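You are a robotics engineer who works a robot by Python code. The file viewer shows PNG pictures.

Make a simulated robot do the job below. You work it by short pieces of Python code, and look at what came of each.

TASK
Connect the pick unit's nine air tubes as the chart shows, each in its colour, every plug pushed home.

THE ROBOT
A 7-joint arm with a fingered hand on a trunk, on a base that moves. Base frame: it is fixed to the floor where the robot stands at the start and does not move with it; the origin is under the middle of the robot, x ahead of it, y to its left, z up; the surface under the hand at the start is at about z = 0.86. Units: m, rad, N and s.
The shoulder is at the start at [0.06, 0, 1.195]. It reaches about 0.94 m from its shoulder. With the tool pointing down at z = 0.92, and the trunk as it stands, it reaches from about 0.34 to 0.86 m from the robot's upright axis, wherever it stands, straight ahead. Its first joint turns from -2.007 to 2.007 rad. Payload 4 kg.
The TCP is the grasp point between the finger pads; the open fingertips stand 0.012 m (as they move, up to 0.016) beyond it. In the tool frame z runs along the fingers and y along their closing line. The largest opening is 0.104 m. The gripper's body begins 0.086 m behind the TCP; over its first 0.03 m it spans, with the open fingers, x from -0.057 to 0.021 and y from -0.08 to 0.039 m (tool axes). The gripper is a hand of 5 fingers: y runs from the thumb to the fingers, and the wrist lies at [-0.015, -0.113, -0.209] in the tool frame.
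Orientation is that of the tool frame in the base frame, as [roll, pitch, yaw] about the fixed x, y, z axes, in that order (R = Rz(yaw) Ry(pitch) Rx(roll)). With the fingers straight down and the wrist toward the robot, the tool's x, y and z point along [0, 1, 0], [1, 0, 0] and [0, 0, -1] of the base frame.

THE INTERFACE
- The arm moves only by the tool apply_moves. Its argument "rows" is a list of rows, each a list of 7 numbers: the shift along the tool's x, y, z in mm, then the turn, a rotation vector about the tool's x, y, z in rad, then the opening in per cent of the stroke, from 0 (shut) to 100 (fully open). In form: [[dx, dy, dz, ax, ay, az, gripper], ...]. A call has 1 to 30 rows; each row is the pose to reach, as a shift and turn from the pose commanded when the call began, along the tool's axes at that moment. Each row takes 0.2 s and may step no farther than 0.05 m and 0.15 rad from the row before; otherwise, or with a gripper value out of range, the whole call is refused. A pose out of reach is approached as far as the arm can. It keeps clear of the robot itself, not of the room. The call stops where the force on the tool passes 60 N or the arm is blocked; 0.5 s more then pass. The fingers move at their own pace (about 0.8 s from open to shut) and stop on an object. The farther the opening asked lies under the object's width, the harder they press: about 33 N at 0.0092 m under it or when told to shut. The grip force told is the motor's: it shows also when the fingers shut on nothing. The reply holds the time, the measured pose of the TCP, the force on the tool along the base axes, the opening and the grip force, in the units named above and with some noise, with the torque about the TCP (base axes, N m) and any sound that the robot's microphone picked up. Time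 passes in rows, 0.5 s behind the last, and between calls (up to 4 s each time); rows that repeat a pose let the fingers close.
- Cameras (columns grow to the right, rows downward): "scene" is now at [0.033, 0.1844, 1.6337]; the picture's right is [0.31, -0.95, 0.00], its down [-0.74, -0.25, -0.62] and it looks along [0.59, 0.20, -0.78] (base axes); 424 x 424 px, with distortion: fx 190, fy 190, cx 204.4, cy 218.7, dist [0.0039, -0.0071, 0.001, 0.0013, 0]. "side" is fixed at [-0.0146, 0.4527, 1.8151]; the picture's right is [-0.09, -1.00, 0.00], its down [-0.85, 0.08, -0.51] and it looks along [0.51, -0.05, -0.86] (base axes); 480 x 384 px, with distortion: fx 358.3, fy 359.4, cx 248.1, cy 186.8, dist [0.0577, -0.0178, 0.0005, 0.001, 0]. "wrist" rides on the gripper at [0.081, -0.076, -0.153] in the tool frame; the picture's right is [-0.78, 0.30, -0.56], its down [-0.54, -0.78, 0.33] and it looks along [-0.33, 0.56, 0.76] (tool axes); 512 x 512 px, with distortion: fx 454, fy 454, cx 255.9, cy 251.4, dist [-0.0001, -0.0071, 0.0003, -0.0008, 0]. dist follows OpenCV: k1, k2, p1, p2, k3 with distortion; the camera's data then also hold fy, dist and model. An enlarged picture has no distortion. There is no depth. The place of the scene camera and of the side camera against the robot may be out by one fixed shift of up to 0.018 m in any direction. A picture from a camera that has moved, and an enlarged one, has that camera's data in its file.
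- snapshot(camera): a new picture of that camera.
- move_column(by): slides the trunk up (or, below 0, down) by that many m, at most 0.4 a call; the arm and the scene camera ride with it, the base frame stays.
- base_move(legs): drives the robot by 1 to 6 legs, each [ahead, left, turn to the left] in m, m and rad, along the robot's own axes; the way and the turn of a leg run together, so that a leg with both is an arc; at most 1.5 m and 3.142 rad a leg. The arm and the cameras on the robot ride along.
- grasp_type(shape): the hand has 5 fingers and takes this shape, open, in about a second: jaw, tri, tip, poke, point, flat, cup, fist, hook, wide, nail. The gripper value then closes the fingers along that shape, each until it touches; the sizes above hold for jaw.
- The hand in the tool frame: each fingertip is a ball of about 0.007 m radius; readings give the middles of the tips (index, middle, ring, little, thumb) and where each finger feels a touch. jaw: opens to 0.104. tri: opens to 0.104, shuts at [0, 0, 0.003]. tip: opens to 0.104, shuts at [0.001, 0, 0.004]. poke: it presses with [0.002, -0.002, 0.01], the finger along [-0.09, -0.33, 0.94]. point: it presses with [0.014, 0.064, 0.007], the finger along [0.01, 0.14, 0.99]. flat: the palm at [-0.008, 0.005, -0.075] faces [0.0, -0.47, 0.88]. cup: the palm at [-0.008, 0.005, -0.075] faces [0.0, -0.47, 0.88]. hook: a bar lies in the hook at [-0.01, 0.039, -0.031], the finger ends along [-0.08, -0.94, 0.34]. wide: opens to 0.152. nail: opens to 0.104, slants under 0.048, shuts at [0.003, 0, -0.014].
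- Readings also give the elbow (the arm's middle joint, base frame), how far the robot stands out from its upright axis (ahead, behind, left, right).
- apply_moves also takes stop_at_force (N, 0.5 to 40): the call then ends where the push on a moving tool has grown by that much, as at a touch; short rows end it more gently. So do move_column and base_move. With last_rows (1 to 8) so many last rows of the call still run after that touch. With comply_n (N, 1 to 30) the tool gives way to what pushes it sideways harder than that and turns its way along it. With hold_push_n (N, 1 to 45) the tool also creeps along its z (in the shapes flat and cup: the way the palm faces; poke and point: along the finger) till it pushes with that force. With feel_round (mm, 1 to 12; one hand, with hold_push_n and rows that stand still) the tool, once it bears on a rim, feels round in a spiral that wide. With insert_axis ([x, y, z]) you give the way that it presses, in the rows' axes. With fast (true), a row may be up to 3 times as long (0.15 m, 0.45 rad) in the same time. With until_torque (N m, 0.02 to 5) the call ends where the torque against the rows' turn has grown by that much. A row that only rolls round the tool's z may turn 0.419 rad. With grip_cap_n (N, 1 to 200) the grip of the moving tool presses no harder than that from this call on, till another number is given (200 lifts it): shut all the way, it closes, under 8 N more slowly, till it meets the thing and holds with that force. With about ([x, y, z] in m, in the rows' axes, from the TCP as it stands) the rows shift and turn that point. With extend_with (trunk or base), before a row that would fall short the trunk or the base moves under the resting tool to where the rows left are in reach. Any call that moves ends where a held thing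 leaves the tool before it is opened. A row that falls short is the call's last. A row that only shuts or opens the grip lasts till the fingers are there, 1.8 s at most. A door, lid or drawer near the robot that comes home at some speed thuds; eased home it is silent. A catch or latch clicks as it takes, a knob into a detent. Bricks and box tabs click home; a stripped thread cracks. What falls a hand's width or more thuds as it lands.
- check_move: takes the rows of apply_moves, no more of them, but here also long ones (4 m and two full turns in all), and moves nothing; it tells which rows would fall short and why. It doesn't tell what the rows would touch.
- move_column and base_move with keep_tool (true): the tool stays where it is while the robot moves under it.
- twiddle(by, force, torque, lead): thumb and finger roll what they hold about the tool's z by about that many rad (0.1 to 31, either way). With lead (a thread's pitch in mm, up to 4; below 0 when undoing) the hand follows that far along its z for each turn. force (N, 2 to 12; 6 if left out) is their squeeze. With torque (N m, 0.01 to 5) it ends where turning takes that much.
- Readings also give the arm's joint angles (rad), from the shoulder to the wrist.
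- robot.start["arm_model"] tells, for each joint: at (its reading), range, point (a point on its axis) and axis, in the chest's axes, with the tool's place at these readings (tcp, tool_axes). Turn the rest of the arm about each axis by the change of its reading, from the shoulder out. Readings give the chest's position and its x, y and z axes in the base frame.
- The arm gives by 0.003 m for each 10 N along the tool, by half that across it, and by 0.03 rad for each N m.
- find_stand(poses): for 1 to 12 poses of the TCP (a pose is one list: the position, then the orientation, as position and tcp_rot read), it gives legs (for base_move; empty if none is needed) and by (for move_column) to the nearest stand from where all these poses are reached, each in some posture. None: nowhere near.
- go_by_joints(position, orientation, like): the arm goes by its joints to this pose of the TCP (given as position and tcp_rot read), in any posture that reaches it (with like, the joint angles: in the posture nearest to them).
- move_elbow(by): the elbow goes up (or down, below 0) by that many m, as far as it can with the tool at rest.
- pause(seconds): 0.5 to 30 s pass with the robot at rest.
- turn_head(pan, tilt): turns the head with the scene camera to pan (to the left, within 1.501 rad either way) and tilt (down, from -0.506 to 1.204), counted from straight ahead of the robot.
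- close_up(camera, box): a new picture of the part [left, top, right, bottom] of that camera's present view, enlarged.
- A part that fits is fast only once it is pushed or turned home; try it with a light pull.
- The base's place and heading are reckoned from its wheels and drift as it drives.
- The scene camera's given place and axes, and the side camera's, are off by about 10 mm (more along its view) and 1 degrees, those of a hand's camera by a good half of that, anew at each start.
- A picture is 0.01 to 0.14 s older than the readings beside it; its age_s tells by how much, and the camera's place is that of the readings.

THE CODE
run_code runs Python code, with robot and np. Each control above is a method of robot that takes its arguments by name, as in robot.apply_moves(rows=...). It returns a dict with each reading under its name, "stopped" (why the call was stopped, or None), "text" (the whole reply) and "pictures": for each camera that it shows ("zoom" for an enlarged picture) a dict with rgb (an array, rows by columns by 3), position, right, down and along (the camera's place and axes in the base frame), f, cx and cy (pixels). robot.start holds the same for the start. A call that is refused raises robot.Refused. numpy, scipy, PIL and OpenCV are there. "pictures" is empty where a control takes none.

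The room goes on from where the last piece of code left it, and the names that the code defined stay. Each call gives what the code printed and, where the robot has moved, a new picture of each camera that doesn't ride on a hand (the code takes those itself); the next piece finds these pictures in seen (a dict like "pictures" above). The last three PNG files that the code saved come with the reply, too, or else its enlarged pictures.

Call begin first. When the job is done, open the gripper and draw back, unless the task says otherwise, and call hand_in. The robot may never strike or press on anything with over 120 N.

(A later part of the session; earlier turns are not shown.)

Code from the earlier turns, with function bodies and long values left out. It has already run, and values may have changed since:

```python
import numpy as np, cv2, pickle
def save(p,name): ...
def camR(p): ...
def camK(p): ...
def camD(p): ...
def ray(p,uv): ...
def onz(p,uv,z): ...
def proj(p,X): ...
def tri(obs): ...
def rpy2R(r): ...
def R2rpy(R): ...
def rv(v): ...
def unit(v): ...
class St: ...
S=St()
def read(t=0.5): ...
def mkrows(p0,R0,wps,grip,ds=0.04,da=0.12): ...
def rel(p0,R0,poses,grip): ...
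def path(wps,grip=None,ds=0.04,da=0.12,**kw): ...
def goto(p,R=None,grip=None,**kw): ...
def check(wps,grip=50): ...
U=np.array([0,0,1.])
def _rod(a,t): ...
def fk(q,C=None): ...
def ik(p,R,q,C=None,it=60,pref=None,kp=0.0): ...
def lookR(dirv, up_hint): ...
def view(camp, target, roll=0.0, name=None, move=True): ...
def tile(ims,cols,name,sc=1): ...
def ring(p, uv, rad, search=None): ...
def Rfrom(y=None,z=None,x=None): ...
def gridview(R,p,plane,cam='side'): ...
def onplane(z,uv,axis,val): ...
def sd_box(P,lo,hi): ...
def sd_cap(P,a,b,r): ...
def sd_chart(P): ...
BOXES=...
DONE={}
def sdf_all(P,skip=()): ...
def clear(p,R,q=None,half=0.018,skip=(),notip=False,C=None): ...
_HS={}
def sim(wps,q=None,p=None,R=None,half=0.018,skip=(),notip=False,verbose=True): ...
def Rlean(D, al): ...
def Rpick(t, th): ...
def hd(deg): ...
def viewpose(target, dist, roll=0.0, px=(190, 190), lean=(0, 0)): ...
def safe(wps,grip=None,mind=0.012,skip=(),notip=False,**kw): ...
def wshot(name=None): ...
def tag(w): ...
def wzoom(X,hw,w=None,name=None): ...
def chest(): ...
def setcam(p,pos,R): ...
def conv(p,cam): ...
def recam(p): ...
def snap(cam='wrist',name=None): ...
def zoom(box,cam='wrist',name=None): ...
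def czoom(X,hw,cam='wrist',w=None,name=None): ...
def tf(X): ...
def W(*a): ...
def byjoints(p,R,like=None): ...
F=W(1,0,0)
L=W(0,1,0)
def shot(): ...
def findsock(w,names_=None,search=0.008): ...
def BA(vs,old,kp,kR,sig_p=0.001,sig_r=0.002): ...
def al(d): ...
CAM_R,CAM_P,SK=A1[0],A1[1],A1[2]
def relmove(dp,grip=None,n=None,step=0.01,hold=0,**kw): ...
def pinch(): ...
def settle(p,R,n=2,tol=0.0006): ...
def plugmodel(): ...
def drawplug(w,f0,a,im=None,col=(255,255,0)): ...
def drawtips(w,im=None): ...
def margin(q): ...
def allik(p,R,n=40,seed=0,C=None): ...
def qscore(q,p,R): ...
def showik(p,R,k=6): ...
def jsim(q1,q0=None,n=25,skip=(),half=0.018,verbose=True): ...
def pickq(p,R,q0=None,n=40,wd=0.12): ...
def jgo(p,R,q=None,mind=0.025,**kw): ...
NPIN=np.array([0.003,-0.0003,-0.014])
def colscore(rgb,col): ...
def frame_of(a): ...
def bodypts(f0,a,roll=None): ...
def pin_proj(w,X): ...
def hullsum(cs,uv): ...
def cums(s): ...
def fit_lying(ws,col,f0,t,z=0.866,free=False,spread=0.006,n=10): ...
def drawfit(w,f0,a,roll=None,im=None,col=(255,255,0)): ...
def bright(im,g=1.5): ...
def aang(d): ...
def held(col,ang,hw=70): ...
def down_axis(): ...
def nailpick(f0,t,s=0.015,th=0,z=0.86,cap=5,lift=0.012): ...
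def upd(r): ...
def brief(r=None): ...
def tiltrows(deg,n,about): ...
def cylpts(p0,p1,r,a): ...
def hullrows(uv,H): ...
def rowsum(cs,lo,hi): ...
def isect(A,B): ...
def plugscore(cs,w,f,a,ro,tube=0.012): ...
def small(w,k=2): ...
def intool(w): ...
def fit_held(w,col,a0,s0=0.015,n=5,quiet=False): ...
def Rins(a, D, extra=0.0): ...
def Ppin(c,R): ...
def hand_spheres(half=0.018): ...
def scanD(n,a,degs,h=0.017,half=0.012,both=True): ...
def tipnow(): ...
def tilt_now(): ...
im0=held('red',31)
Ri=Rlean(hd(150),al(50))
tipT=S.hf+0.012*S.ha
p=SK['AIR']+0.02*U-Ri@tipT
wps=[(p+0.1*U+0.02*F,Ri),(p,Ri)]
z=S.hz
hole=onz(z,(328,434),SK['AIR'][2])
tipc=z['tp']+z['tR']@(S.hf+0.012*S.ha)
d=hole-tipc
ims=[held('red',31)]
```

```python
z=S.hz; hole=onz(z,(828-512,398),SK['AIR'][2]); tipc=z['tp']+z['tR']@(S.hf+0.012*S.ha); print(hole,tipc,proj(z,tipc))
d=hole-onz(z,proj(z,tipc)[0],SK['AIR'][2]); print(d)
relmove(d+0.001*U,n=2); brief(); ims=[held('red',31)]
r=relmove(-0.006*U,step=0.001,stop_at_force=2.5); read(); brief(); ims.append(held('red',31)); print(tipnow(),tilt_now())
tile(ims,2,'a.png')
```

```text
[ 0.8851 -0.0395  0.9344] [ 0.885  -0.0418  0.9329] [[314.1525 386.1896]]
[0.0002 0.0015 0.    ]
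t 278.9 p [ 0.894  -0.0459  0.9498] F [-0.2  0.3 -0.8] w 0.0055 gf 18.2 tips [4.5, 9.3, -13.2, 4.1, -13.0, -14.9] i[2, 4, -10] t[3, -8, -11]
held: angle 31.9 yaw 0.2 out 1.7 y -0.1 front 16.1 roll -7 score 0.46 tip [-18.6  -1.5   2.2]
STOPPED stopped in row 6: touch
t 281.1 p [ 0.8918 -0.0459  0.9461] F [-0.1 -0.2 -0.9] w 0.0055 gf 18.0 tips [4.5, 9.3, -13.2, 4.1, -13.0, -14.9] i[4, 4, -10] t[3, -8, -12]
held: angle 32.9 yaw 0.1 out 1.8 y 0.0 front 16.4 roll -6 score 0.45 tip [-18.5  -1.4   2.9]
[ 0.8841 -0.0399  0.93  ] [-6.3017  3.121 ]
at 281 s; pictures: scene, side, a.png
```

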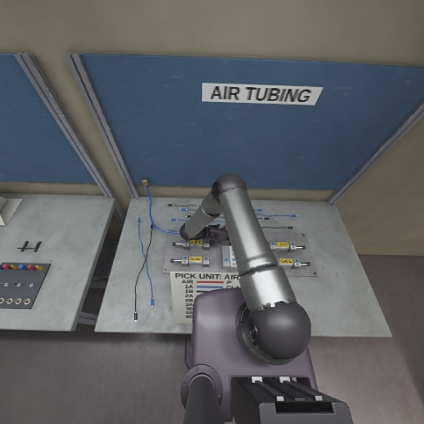

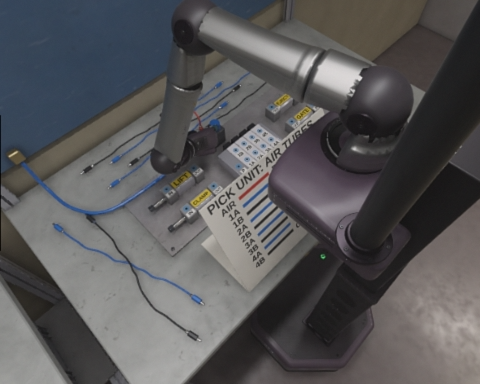

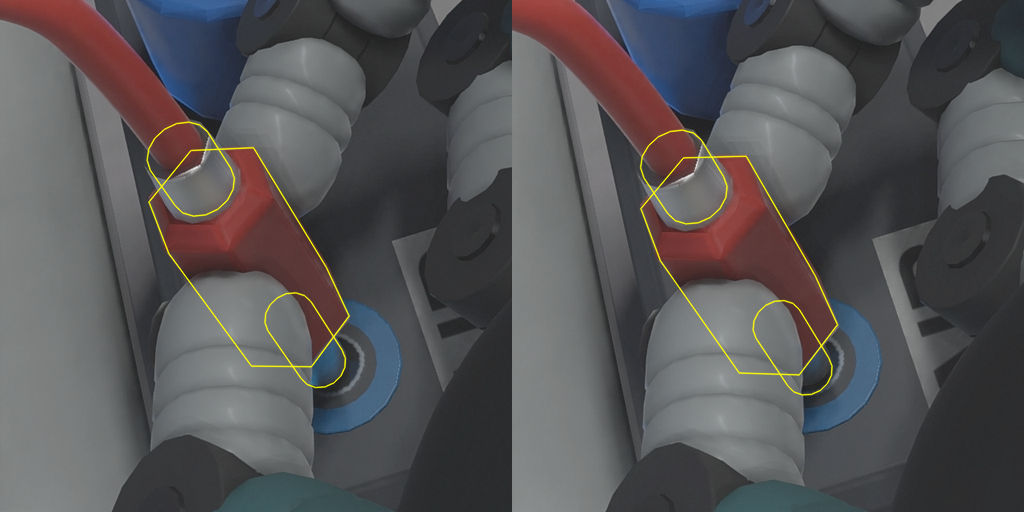

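```python
tl=S.R@S.ha; d=tl*0.024; d[2]=0; print(d)
relmove(d,n=4); read(); brief(); ims=[held('red',38)]; print(tipnow(),tilt_now())
r=relmove(-0.010*U,step=0.001,stop_at_force=4); read(); brief(); ims.append(held('red',38)); print(tipnow(),tilt_now())
tile(ims,2,'a.png')
```

```text
[-0.0026  0.0013  0.    ]
t 282.7 p [ 0.8886 -0.0458  0.9475] F [ 0.4 -3.5  2.3] w 0.0055 gf 18.4 tips [4.5, 9.3, -13.2, 5.2, -13.2, -14.5] i[1, 4, -9] t[2, -8, -11]
held: angle 38.5 yaw -0.5 out 0.9 y -0.1 front 16.5 roll -3 score 0.35 tip [-16.9  -2.    4.6]
[ 0.8832 -0.0405  0.9315] [-0.9999  0.6781]
STOPPED stopped in row 8: touch
t 285.3 p [ 0.8888 -0.0444  0.9451] F [ 0.1 -2.7  0. ] w 0.0055 gf 18.4 tips [3.8, 9.6, -13.2, 4.0, -12.6, -14.0] i[1, 4, -9] t[3, -8, -12]
held: angle 39.7 yaw 0.1 out 1.8 y -0.1 front 17.0 roll -2 score 0.33 tip [-17.3  -1.2   6.3]
[ 0.884  -0.0404  0.9278] [-0.3254 -0.4704]
at 285 s; pictures: scene, side, a.png
```

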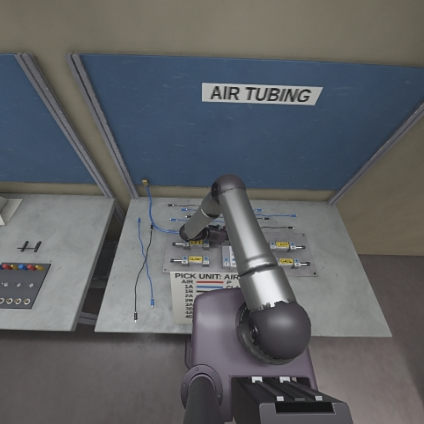

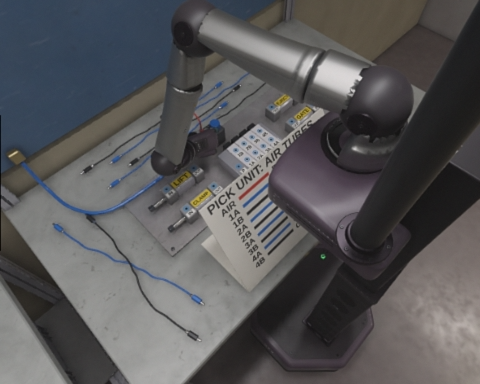

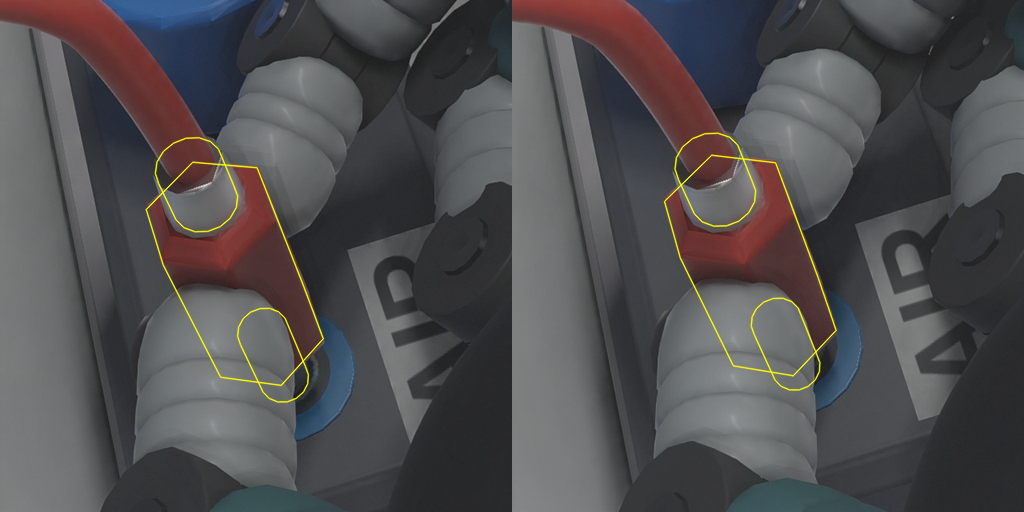

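```python
ab=S.hf-0.0165*S.ha
rows=[[0,0,0,0,float(-al(18)*i/9),0,0] for i in range(1,10)]
r=upd(robot.apply_moves(rows=rows,about=[float(x) for x in ab],hold_push_n=2,insert_axis=down_axis())); print(r['stopped']); read(); brief()
ims=[held('red',58)]; print(tipnow(),tilt_now())
for k in range(4):
    r=relmove(-0.002*U,n=2,hold=2); brief()
    if S.f[2]>10: break
ims.append(held('red',58)); print(tipnow(),tilt_now())
tile(ims,2,'a.png')
```

```text
None
t 288.1 p [ 0.8865 -0.0431  0.9427] F [ 2.3 -2.6  1.6] w 0.0051 gf 17.7 tips [3.8, 9.6, -13.2, 4.0, -12.6, -14.0] i[1, 4, -9] t[2, -8, -11]
held: angle 51.8 yaw -11.2 out -0.0 y -0.4 front 20.1 roll 28 score 0.15 tip [-15.6  -7.8  11.1]
[ 0.8841 -0.0329  0.9249] [ 0.5155 12.0522]
t 289.0 p [ 0.8858 -0.043   0.9426] F [ 1.6 -2.4  5.6] w 0.0055 gf 17.9 tips [3.8, 9.6, -13.2, 4.0, -12.6, -14.0] i[1, 4, -8] t[2, -8, -10]
t 289.9 p [ 0.8863 -0.044   0.9414] F [ 0.6 -2.   7.8] w 0.0058 gf 18.5 tips [3.8, 9.6, -13.2, 4.0, -12.6, -14.0] i[1, 4, -10] t[2, -8, -10]
t 290.8 p [ 0.8863 -0.0434  0.9404] F [ 0.6 -2.8 10.6] w 0.0062 gf 18.2 tips [3.5, 8.6, -13.8, 4.4, -13.5, -14.3] i[0, 4, -9] t[1, -8, -10]
held: angle 55.0 yaw -11.8 out 0.4 y 0.0 front 18.4 roll -21 score 0.14 tip [-12.8  -8.4  10.6]
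[ 0.886  -0.0337  0.9245] [ 3.6051 11.019 ]
at 291 s; pictures: scene, side, a.png
```

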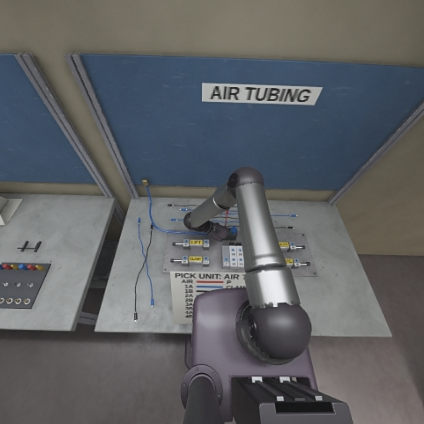

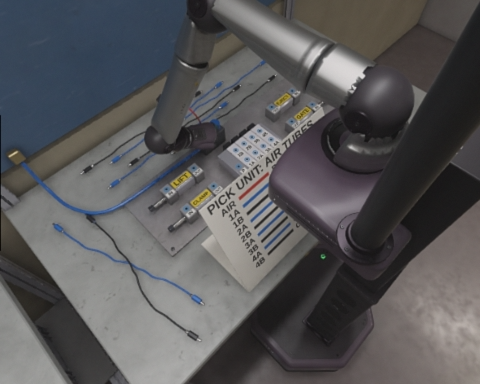

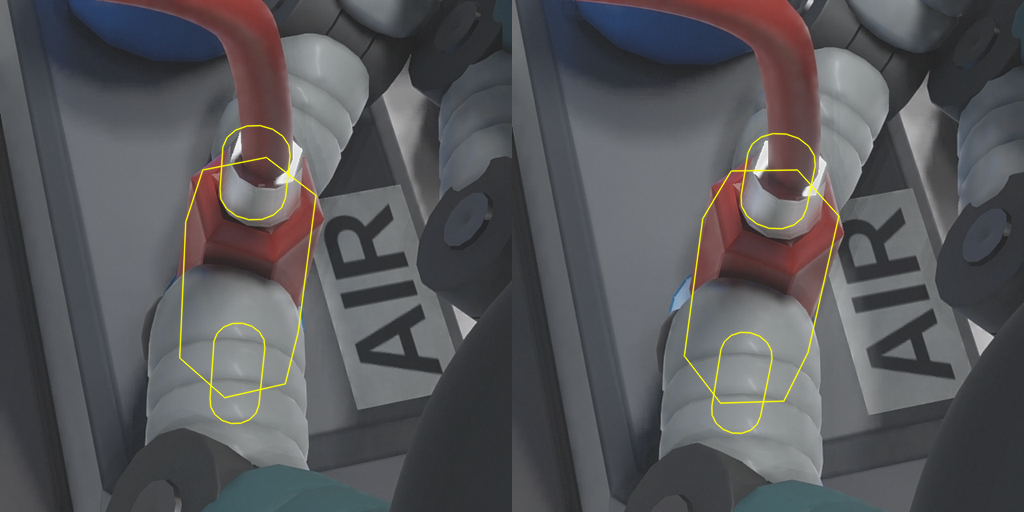

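```python
relmove(-0.0007*L,n=1,hold=3,grip_cap_n=30); brief()
for k in range(7):
    r=relmove(-0.002*U,n=2,hold=2); brief(); print(pinch())
    if S.f[2]>26 or 'click' in r['text']: break
tile([bright(czoom(pinch(),70))],1,'a.png')
```

```text
t 291.7 p [ 0.8864 -0.0435  0.9402] F [ 0.1 -2.5 10.8] w 0.0062 gf 30.0 tips [3.5, 8.6, -13.8, 3.2, -13.3, -13.9] i[0, 4, -9] t[2, -8, -8]
t 292.8 p [ 0.8854 -0.0432  0.9373] F [-0.1 -1.4 12. ] w 0.0062 gf 29.8 tips [3.5, 8.6, -13.8, 3.2, -13.3, -13.9] i[1, 4, -8] t[2, -8, -9]
[ 0.8826 -0.0387  0.9508]
>> heard: snap
t 293.6 p [ 0.8846 -0.0435  0.936 ] F [ 1.  -0.8 10.2] w 0.0062 gf 30.3 tips [3.5, 8.6, -13.8, 3.2, -14.0, -13.6] i[1, 4, -9] t[2, -9, -9]
[ 0.882  -0.0388  0.9493]
t 294.5 p [ 0.8851 -0.0435  0.9358] F [-1.2 -1.6 14. ] w 0.0062 gf 30.4 tips [3.5, 8.6, -13.8, 4.1, -12.7, -15.1] i[0, 4, -8] t[2, -8, -10]
[ 0.8822 -0.0393  0.95  ]
t 295.4 p [ 0.8857 -0.0435  0.9349] F [-1.2 -1.3 18.5] w 0.0068 gf 30.0 tips [3.5, 8.6, -13.8, 4.4, -14.1, -15.9] i[-1, 4, -9] t[3, -8, -10]
[ 0.883  -0.0386  0.9495]
t 296.3 p [ 0.8864 -0.0435  0.9348] F [ 0.1 -0.7 22.2] w 0.0071 gf 30.2 tips [3.5, 8.6, -13.8, 4.6, -13.3, -15.1] i[0, 4, -9] t[1, -8, -10]
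[ 0.8838 -0.0391  0.9491]
t 297.2 p [ 0.8868 -0.0437  0.9331] F [ 0.4 -0.7 24. ] w 0.0071 gf 30.5 tips [3.5, 8.6, -13.8, 6.0, -13.1, -14.5] i[1, 4, -9] t[3, -8, -10]
[ 0.8848 -0.0398  0.9476]
t 298.1 p [ 0.886  -0.0425  0.9319] F [ 0.4 -1.1 24.6] w 0.0075 gf 29.8 tips [3.5, 8.6, -13.8, 6.0, -13.1, -14.5] i[0, 4, -9] t[2, -9, -10]
[ 0.8841 -0.0386  0.9464]
at 298 s; pictures: scene, side, a.png
```

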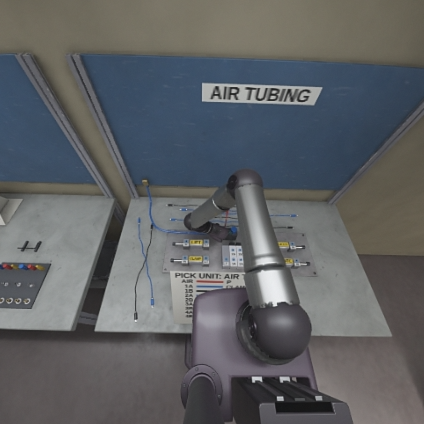

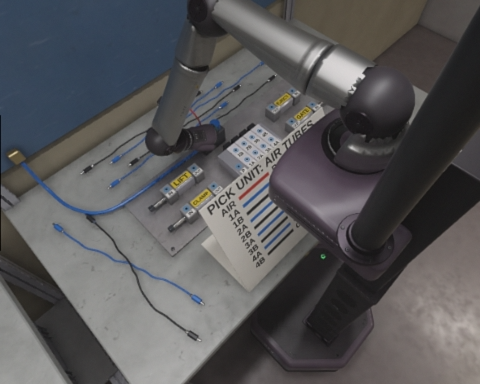

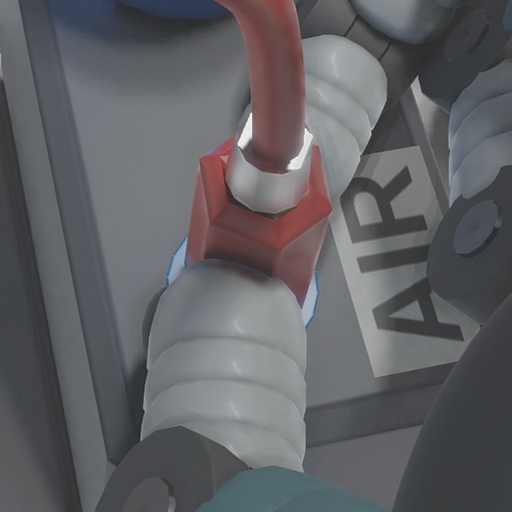

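```python
def unload(target=0.0,tol=1.0,n=8):
    for i in range(n):
        e=S.f[2]-target
        if abs(e)<tol: break
        relmove(np.clip(e*0.00035,-0.002,0.005)*U,n=1,hold=2)
unload(); brief(); p0=pinch()
unload(-4); brief(); print(pinch()-p0)
unload(); brief()
print(clear(S.p,S.R,S.q,half=0.018,notip=True)[:3])
relmove(0*U,grip=20,n=1,hold=1); brief()
D=hd(150)
relmove(0.02*D+0.02*U,step=0.005); relmove(0.02*D+0.05*U,step=0.01); brief()
DONE['AIR']='red'
a=shot(); tile([a,czoom(SK['AIR']+0.015*U,70,w=a),czoom(SK['AIR']+0.06*F,50,'side'),czoom(SK['AIR']+0.06*F,40,'scene')],4,'a.png',0.8)
```

```text
t 300.9 p [ 0.884  -0.0422  0.9328] F [ 3.2 -0.1 -0.2] w 0.005 gf 29.4 tips [3.8, 9.7, -13.1, 4.5, -13.1, -13.4] i[1, 4, -8] t[3, -8, -10]
t 302.3 p [ 0.8845 -0.0426  0.9327] F [ 0.8  0.4 -3.8] w 0.0041 gf 30.2 tips [2.9, 8.9, -12.7, 4.5, -13.1, -13.4] i[-1, 4, -8] t[3, -7, -10]
[ 0.0005  0.     -0.0005]
t 304.4 p [ 0.8846 -0.0427  0.9326] F [-0.2  1.   0.7] w 0.0042 gf 30.4 tips [2.9, 8.9, -12.7, 4.5, -13.1, -13.4] i[1, 4, -8] t[3, -8, -10]
[(-0.001, 'knob', 'idx'), (0.0058, 'airblk', 'thumb'), (0.0273, 'manif', 'knuckle')]
t 306.1 p [ 0.8846 -0.0427  0.932 ] F [ 0.  -0.   0.6] w 0.0212 gf 0.0 tips [2.2, 18.5, -14.1, 1.5, -17.7, -14.2] 
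t 309.4 p [ 0.8494 -0.0242  1.0025] F [ 0.8  0.2 -0.2] w 0.0211 gf 0.0 tips [2.2, 18.5, -14.1, 1.5, -17.7, -14.2]
at 310 s; pictures: scene, side, a.png
```

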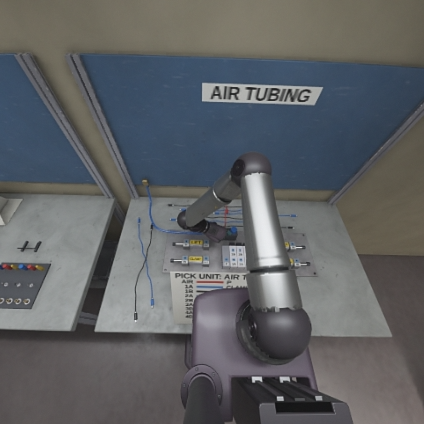

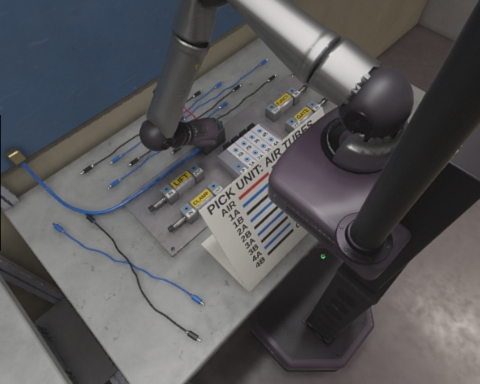

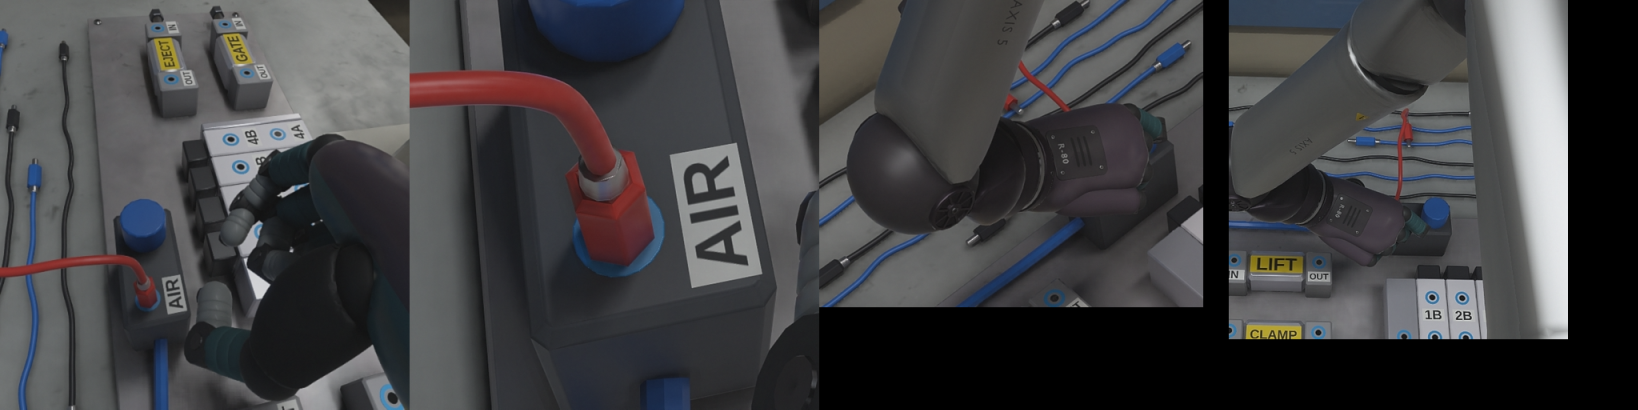

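```python
relmove(0.13*U,step=0.03)
tg=W(1.02,-0.05,0.88)
p,R=viewpose(tg,0.36,0,lean=(0.45,-0.45)); jgo(p,R); a1=shot(); z1=czoom(tg,70,w=a1); print(S.q)
p,R=viewpose(tg,0.36,0.3,lean=(0.5,0.25)); jgo(p,R); a2=shot(); z2=czoom(tg,70,w=a2); print(S.q)
tile([a1,z1,a2,z2],4,'a.png',0.8)
```

```text
[ 0.567  1.119  0.752  1.766  1.431 -0.574 -1.962]
[ 0.475  1.258  0.059  1.255  0.887  0.815 -1.593]
at 319 s; pictures: scene, side, a.png
```

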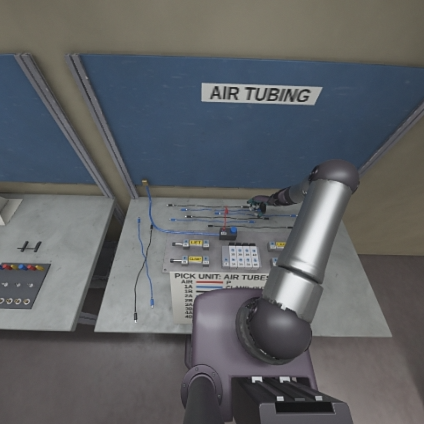

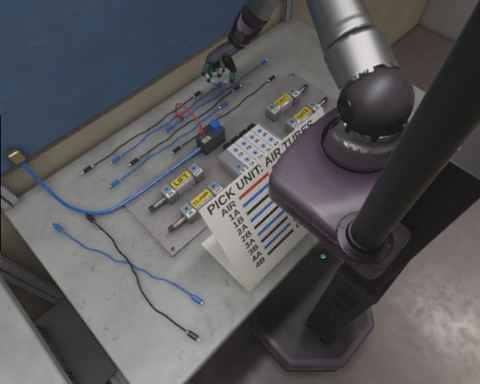

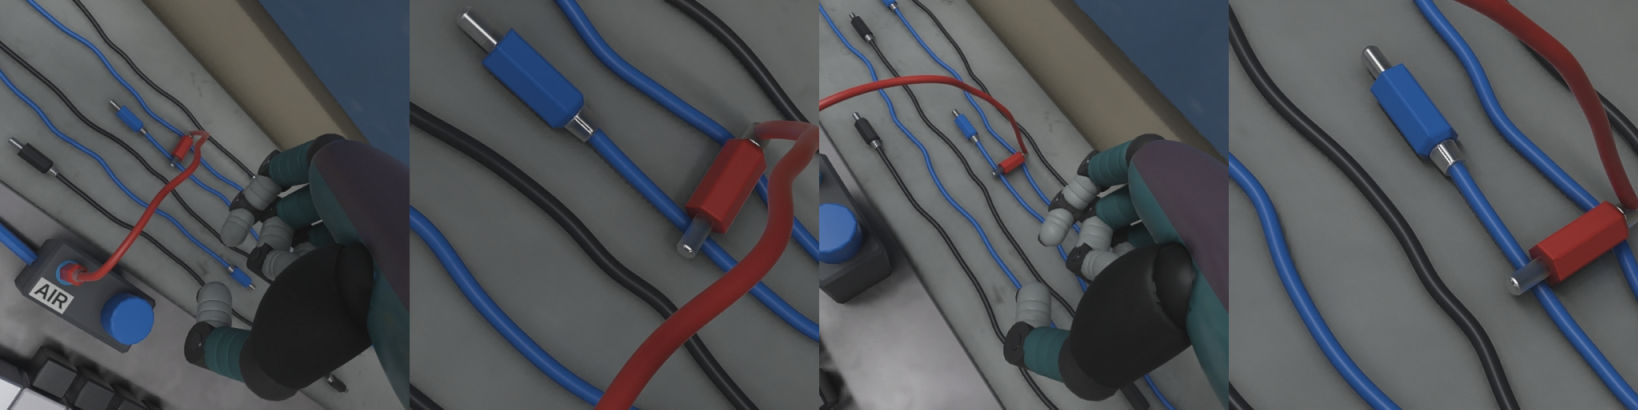

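```python
A,e1=tri([(z1,((688-410)/0.8,250/0.8)),(z2,((1517-1229)/0.8,286/0.8))]); print('tip',A,e1)
f0,t,ro,sc_=fit_lying([z1,z2],'red',A+0.012*F+0.002*U,unit(W(-1,0.05,-0.15)),free=True,spread=0.002); print(f0,t,ro,sc_)
src14=r'''
def tubemask(w,col):
    s=colscore(w['rgb'],col); return (s>0).astype(np.uint8)
def carve(ws,col,lo,hi,step=0.003,dil=1):
    g=np.stack(np.meshgrid(*[np.arange(a,b,step) for a,b in zip(lo,hi)],indexing='ij'),-1).reshape(-1,3)
    for w in ws:
        m=cv2.dilate(tubemask(w,col),np.ones((2*dil+1,2*dil+1),np.uint8)); w2=dict(w); w2['dist']=np.zeros(5); uv=np.round(pin_proj(w2,g)).astype(int)
        ok=(uv[:,0]>=0)&(uv[:,0]<m.shape[1])&(uv[:,1]>=0)&(uv[:,1]<m.shape[0]); g=g[ok]; uv=uv[ok]; g=g[m[uv[:,1],uv[:,0]]>0]
    return g
'''
open('lib14.py','w').write(src14); exec(src14)
g=carve([a1,a2],'red',(0.87,-0.12,0.86),(1.14,0.02,1.08))
for f_ in np.arange(0.88,1.13,0.015):
    m=g[(abs(g[:,0]-f_)<0.004)&(g[:,2]>0.89)]
    if len(m): print(round(f_,3),m.mean(0),m[:,2].min().round(3),m[:,2].max().round(3))
# wall: line where table meets wall, and lower edge of blue board
for w,uv in [(a1,(230/0.8,30/0.8)),(a1,(300/0.8,95/0.8)),(a2,((1030-819)/0.8,20/0.8))]: print(onz(w,uv,0.86))
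tile([drawfit(z1,f0,t,ro),drawfit(z2,f0,t,ro),a1,a2],4,'a.png',0.8)
```

```text
tip [ 1.03   -0.077   0.8684] [np.float64(1.1813450519409523), np.float64(1.2342653660830092)]
[ 1.0405 -0.076   0.8697] [-0.9981 -0.0624  0.0009] 0.21401143511430165 0.8343131227805042
0.91 [ 0.9109 -0.0431  1.001 ] 0.998 1.004
0.925 [ 0.9255 -0.0427  1.0017] 0.998 1.004
0.94 [ 0.9405 -0.0432  1.0016] 0.998 1.004
0.955 [ 0.9556 -0.0447  1.001 ] 0.998 1.004
0.97 [ 0.9709 -0.0495  1.0003] 0.998 1.004
0.985 [ 0.9855 -0.0457  0.9892] 0.98 0.998
1.0 [ 0.9988 -0.0465  0.9799] 0.971 0.989
1.015 [ 1.0156 -0.0526  0.9673] 0.959 0.974
1.03 [ 1.0304 -0.0755  0.9205] 0.893 0.959
1.045 [ 1.0456 -0.0762  0.9121] 0.893 0.935
1.06 [ 1.0601 -0.0735  0.8978] 0.893 0.905
[ 1.2234 -0.0428  0.86  ]
[ 1.2438 -0.1729  0.86  ]
[1.2172 0.0956 0.86  ]
at 319 s; pictures: a.png
```

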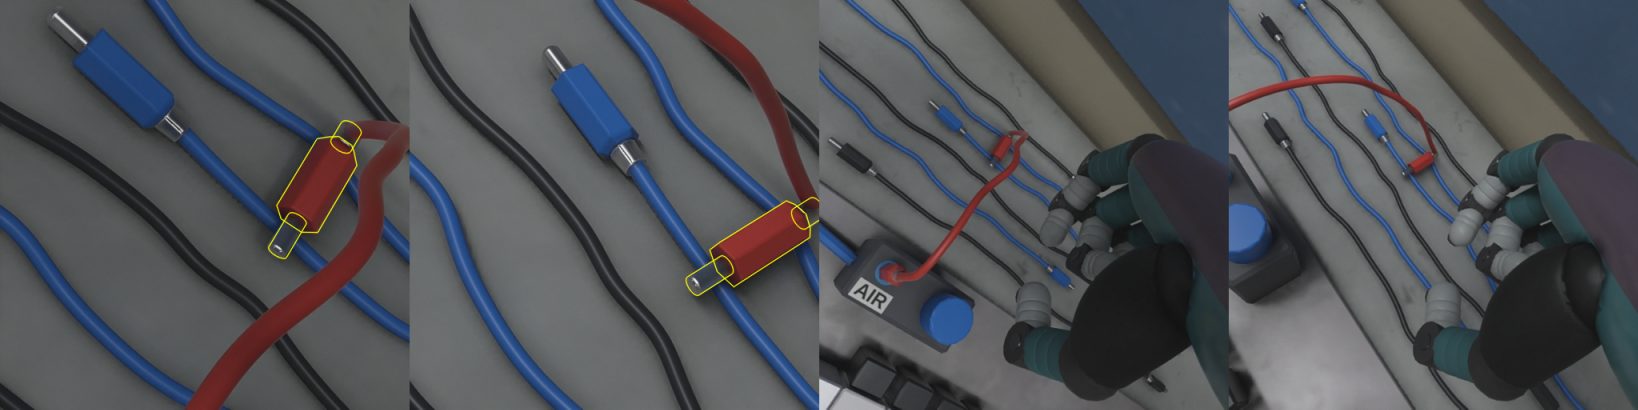

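```python
relmove(0.06*U,step=0.03)
upd(robot.grasp_type(shape='tip')); _HS.clear(); relmove(0*U,grip=30,n=1,grip_cap_n=6)
Rc=Rlean(hd(-3),0); pc=W(0.958,-0.046,1.001)-Rc@[0,0,-0.008]
jgo(pc+0.07*U,Rc); print(S.q); goto(pc+0.02*U,Rc,ds=0.015); i0=snap()
goto(pc,Rc,ds=0.01); i1=snap()
relmove(0*U,grip=0,n=1,hold=4); brief(); i2=snap()
tile([i0,i1,i2],3,'a.png',0.8)
```

```text
[ 0.194  1.101  0.079  1.314  0.73   0.946 -2.182]
t 329.9 p [ 0.9578 -0.0464  0.9922] F [-0.1  0.2  0. ] w 0.0 gf 6.0 tips [2.3, 1.7, 4.0, 0.3, -5.4, 4.5]
at 330 s; pictures: scene, side, a.png
```

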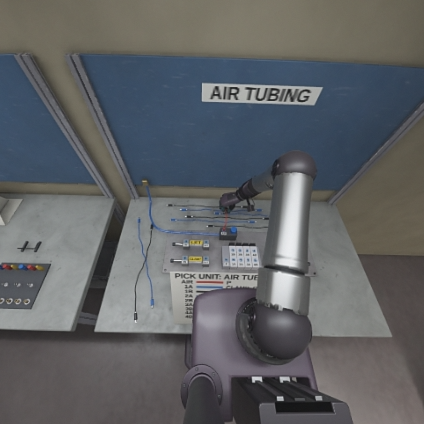

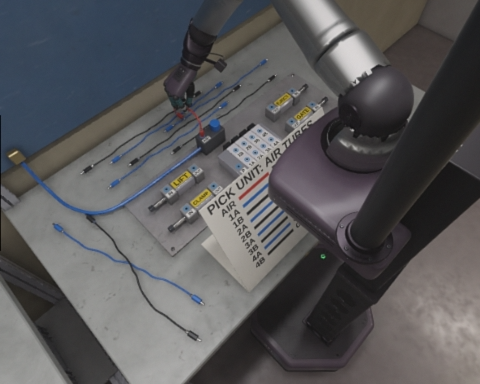

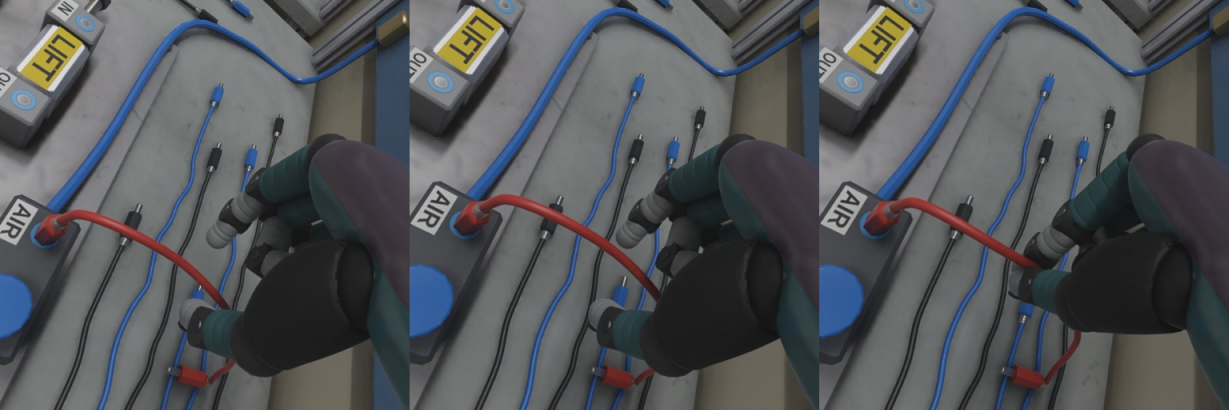

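```python
path([(W(0.955,-0.046,1.05),Rc),(W(0.935,-0.045,1.11),Rc)],ds=0.01); brief()
tile([snap(),czoom(S.p-0.05*U,50,'side'),czoom(S.p-0.05*U,40,'scene')],3,'a.png',0.8)
```

```text
>> heard: pop
t 333.0 p [ 0.9346 -0.0438  1.1092] F [-1.   0.7 -0.5] w 0.0 gf 6.0 tips [1.9, 3.0, 3.9, 2.1, -7.0, 3.8]
at 334 s; pictures: scene, side, a.png
```

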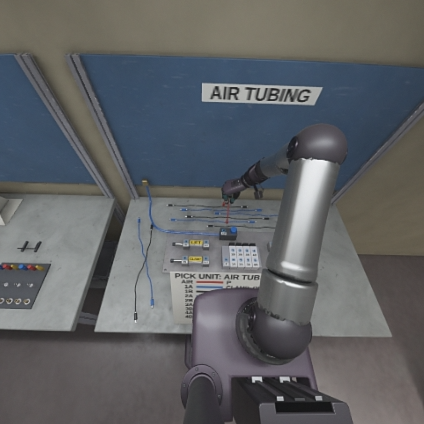

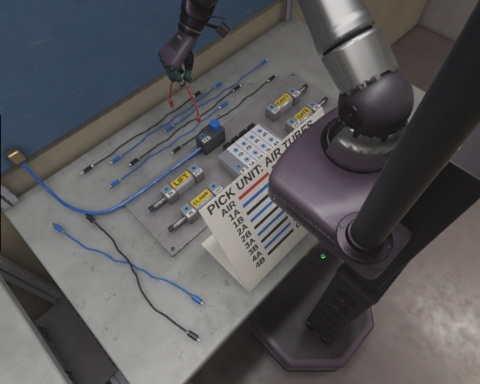

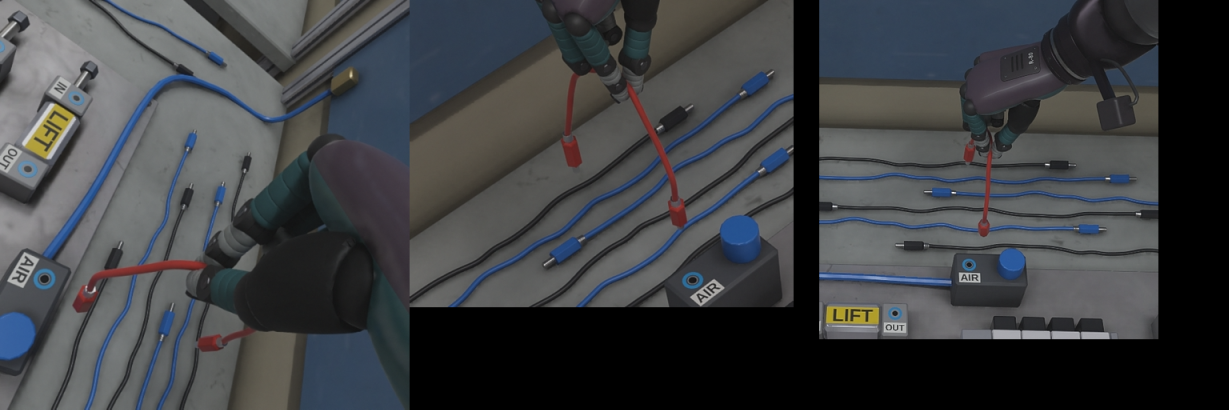

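```python
DONE.pop('AIR')
Rd=Rlean(hd(-15),0)
wps=[(W(0.9,-0.1,1.18),Rc),(W(0.7,-0.45,1.15),Rd),(W(0.565,-0.57,1.06),Rd),(W(0.565,-0.57,1.0),Rd)]
w,e,q=sim(wps)
wp2=[(W(0.565,-0.53,0.965),Rd),(W(0.565,-0.47,0.915),Rd),(W(0.565,-0.41,0.885),Rd)]
sim(wp2,q,wps[-1][0],Rd)
safe(wps,ds=0.02); brief(); i0=snap()
safe(wp2,ds=0.01); brief(); i1=snap()
tile([i0,i1],2,'a.png',0.8)
```

```text
sim err 0.0000 margin 0.12 q [ 1.27  1.42 -0.24  0.86  0.5   1.51 -2.88] [(0.0548, 'carriage', 'upper'), (0.129, 'table', 'tip'), (0.156, 'wall', 'flange'), (0.1617, 'knob', 'tip')]
sim err 0.0001 margin 0.00 q [ 1.24  1.43 -0.08  1.39  0.5   0.96 -3.  ] [(0.014, 'table', 'tip'), (0.054, 'carriage', 'upper'), (0.0777, 'plate', 'knuckle'), (0.0873, 'GATE', 'knuckle')]
t 343.8 p [ 0.5634 -0.5733  0.9996] F [-0.3 -0.   0.8] w 0.0 gf 6.7 tips [1.9, 3.0, 3.9, 1.2, -7.9, 3.9] 
t 348.7 p [ 0.5662 -0.4094  0.8854] F [0.4 0.6 0.1] w 0.0 gf 6.4 tips [1.9, 3.0, 3.9, 1.2, -7.9, 3.9]
at 349 s; pictures: scene, side, a.png
```

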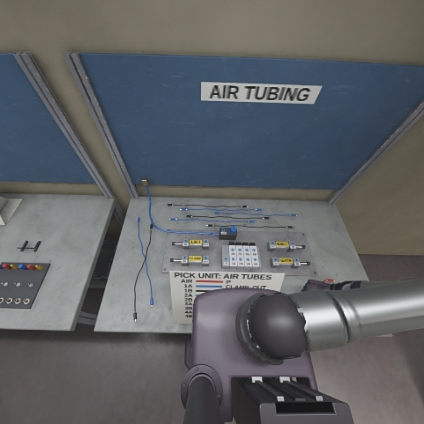

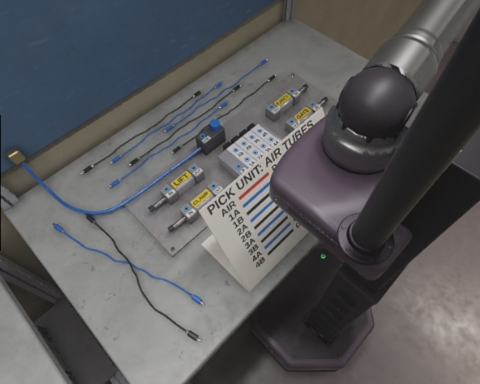

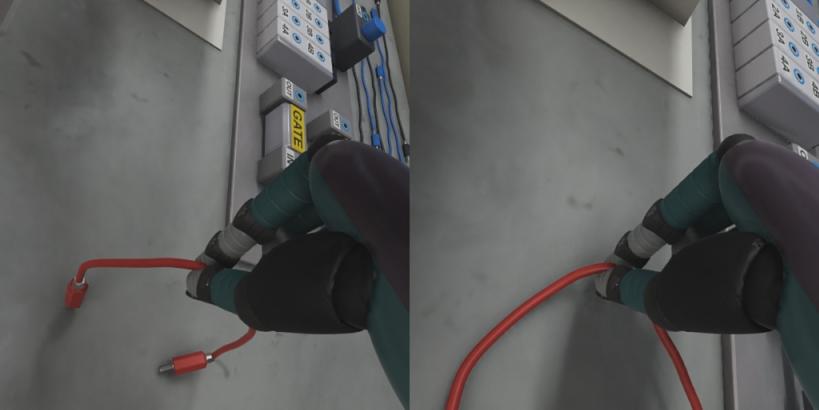

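```python
relmove(0*U,grip=30,n=1,hold=2); relmove(0.1*U,step=0.02)
upd(robot.grasp_type(shape='nail')); _HS.clear(); relmove(0*U,grip=25,n=1)
p,R=viewpose(W(0.56,-0.52,0.866),0.36,-0.3,lean=(0.1,-0.3)); jgo(p,R); a=shot(); print(S.q)
save(a,'a.png')
```

```text
[ 1.459  1.012 -0.059  1.511  0.421  0.689 -1.557]
at 357 s; pictures: scene, side, a.png
```

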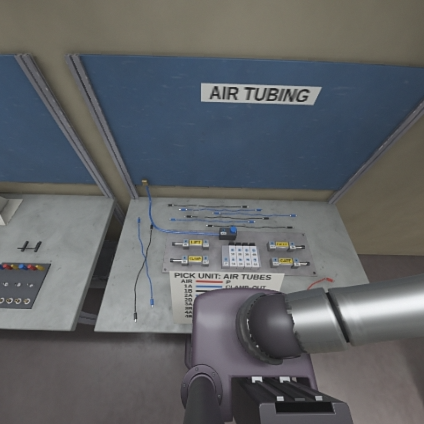

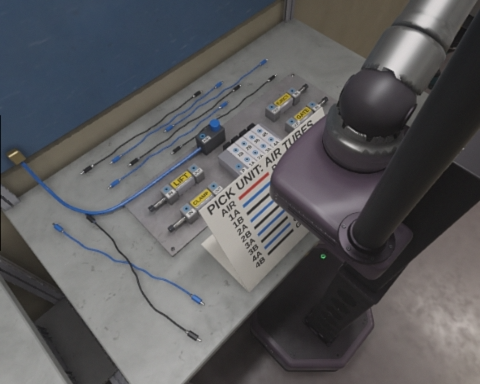

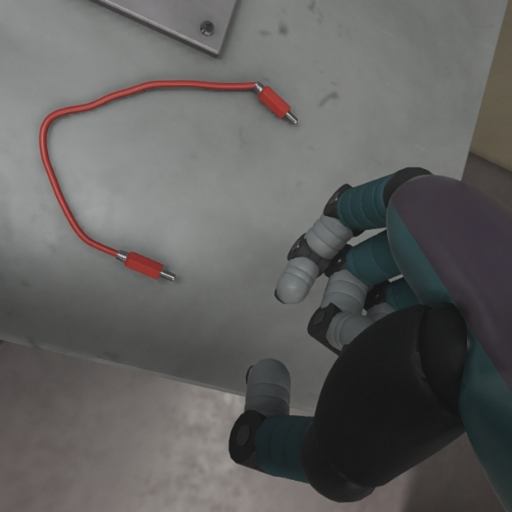

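```python
src15=r'''
def simq(wps,q,p,R,ds=0.03,da=0.12,half=0.014,skip=(),C=None):
    C=C or chest(); emax=0;mm=9;cl=(9,);s6=9
    for pi,Ri in mkrows(p,R,wps,0,ds,da):
        q2,e=ik(pi,Ri,q,C,it=25); emax=max(emax,e,0.01*(np.abs(q2-q).max()>0.6)); q=q2; mm=min(mm,margin(q)); s6=min(s6,abs(q[5]))
        if emax>0.004: break
        _,_,pts,_=fk(q,C); A=np.array([pts[5]+(pts[3]-pts[5])*t for t in np.linspace(0.12,1,6)]+[pts[3]+(pts[1]-pts[3])*t for t in np.linspace(0,0.6,3)])
        d=min(sd_chart(A).min(),(1.17-A[:,0]).min(),A[:,2].min()-0.95)-0.055; cl=min(cl,(d,))
    return emax,mm,cl[0],s6,q
def planq(wps,n=16,verbose=True,q0=None):
    # best start posture at wps[0] for the whole Cartesian chain
    p,R=wps[0]; q0=S.q if q0 is None else q0; o=allik(p,R,n); q,e=ik(p,R,q0,it=100)
    if e<3e-4: o.append(q)
    res=[]
    for q in o:
        e,mm,cl,s6,qe=simq(wps[1:],q,p,R)
        if e<0.004: res.append((min(mm,margin(q),0.45)+0.3*min(s6,0.4)-10*max(0,0.04-cl)-0.1*abs(q[2])-0.1*abs(qe[2])-0.02*np.linalg.norm(q-q0),q,qe,mm,cl,s6))
    if not res: print('no plan'); return None
    b=max(res,key=lambda r:r[0])
    if verbose: print('plan q',np.round(b[1],2),'->',np.round(b[2],2),'margin %.2f clear %.3f s6 %.2f'%b[3:])
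    return b[1]
def prepose(c,t,h=0.05,th=0): R=Rpick(unit([t[0],t[1],0]),al(th)); return c+h*U+0.012*t-R@NPIN-0.012*U,R
def locate(col,c,t,z=0.866,hw=75,spread=0.006):
    read(); b=czoom(c,hw); f0,t,ro,sc=fit_lying(b,col,c+0.0135*t,t,z=z,spread=spread); print('lying',f0,'az %.1f roll %.0f score %.2f'%(np.degrees(np.arctan2(t[1],t[0])),np.degrees(ro)%60,sc))
    return f0,t,sc,drawfit(b,f0,t,ro,bright(b,1.3))
def pivot(th=48,z=None,grip=14,n=14):
    relmove(-0.02*U,step=0.001,stop_at_force=2.5)
    ab=(S.tips[0]+S.tips[4])/2
    rows=[[0,0,0,0,float(-al(th)*i/n),0,0] for i in range(1,n+1)]
    r=upd(robot.apply_moves(rows=rows,about=[float(x) for x in ab],hold_push_n=2,insert_axis=down_axis()))
    if r['stopped']: print('STOPPED',r['stopped'])
    relmove(0*U,n=1,hold=3,hold_push_n=2,insert_axis=down_axis(),grip_cap_n=grip); brief()
'''
open('lib15.py','w').write(src15); exec(src15)
BOXES['wall']=((1.165,-2,0.7),(1.4,2,2.0))
c=onz(a,(143,264),0.866); t=unit(onz(a,(175,277),0.866)-c); print(c,t)
pp,Rv=prepose(c,t); R50=Rpick(t,al(50)); Ri=Rlean(hd(150),al(45))
chain=[(pp,Rv),(Ppin(c,R50),R50),(W(0.62,-0.55,1.05),R50),(W(0.84,-0.42,1.25),R50),(W(0.93,-0.15,1.15),Ri),(Ppin(SK['AIR']+0.03*U,Ri),Ri)]
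q=planq(chain)
jgo(pp+0.04*U,Rv,ik(pp+0.04*U,Rv,q)[0]); goto(pp,Rv)
f0,t,sc_,i0=locate('red',c,t)
nailpick(f0,t); i1=held('red',0)
pivot(50); relmove(0*U,n=1,hold=2,grip_cap_n=25); relmove(0.04*U,step=0.008); brief(); i2=held('red',40)
tile([i0,i1,i2],3,'a.png',0.8)
```

```text
[ 0.4957 -0.5027  0.866 ] [-0.0992 -0.9951  0.    ]
plan q [ 1.34  1.47 -0.42  1.47 -1.5  -1.03  0.37] -> [-0.25  1.48  0.34  1.43  1.68 -1.33  0.8 ] margin 0.48 clear 0.040 s6 0.48
lying [ 0.4946 -0.5181  0.866 ] az -94.8 roll 39 score 0.96
STOPPED stopped in row 10: touch
t 369.4 p [ 0.4972 -0.5054  0.8521] F [0.2 0.4 2.6] w 0.007 gf 5.1 tips [4.3, 9.6, -13.7, 2.8, -14.0, -15.2] i[4, 7, -12] t[2, -8, -14]
t 370.4 p [ 0.4971 -0.5049  0.8625] F [-0.5  0.5  0.3] w 0.0063 gf 5.2 tips [2.1, 8.9, -13.2, 2.8, -14.0, -15.2] i[3, 3, -15] t[2, -8, -13]
held: angle 1.0 yaw 3.4 out 0.4 y 0.4 front 14.2 roll -6 score 0.67 tip [-23.7  -0.3 -13.3]
STOPPED stopped in row 14: touch
t 378.1 p [ 0.4956 -0.515   0.8604] F [ 0.1 -0.4  1.4] w 0.0067 gf 13.7 tips [3.5, 9.0, -14.0, 2.3, -13.7, -16.0] i[3, 5, -14] t[2, -7, -15]
t 380.5 p [ 0.4976 -0.5175  0.9001] F [-0.1  0.1  0.3] w 0.0058 gf 25.0 tips [5.1, 7.6, -14.5, 2.1, -12.3, -15.7] i[3, 4, -15] t[4, -6, -16]
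held: angle 30.7 yaw -1.3 out -1.6 y 0.6 front 15.7 roll -10 score 0.39 tip [-21.1  -2.   -2.4]
at 380 s; pictures: scene, side, a.png
```

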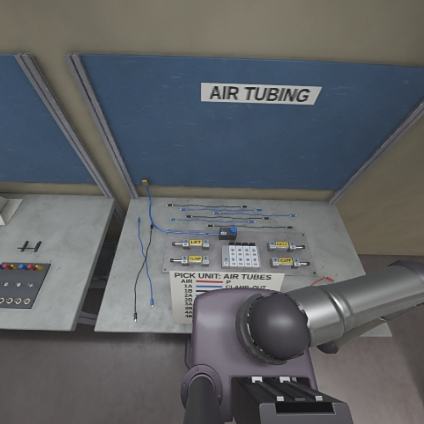

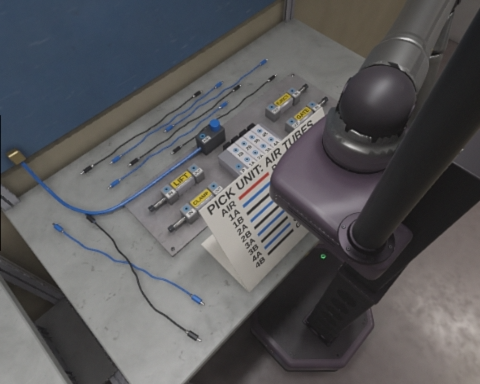

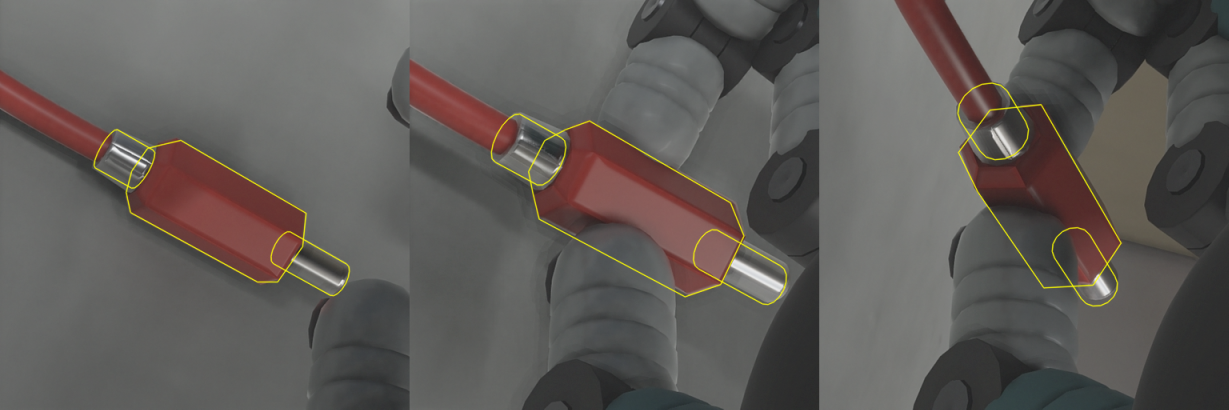

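```python
Ri=Rlean(hd(150),al(48))
wps=[(W(0.6,-0.53,1.05),S.R),(W(0.82,-0.42,1.25),S.R),(W(0.93,-0.15,1.18),Ri)]
safe(wps,ds=0.015,da=0.06); read(1); brief(); print(S.q)
ims=[held('red',30),snap(),czoom(pinch()-0.05*U,55,'side'),czoom(pinch()-0.05*U,50,'scene')]
tile(ims,4,'a.png',0.8)
```

```text
t 400.0 p [ 0.9303 -0.1466  1.1783] F [-0.3  0.  -0.4] w 0.0058 gf 25.1 tips [5.1, 7.6, -14.5, 4.3, -11.6, -14.9] i[4, 5, -13] t[4, -8, -15]
[-0.04   0.853  0.29   1.796  1.731 -1.257  0.527]
held: angle 27.9 yaw -2.0 out -2.0 y 0.1 front 15.5 roll -7 score 0.58 tip [-20.5  -2.5  -3.6]
at 401 s; pictures: scene, side, a.png
```

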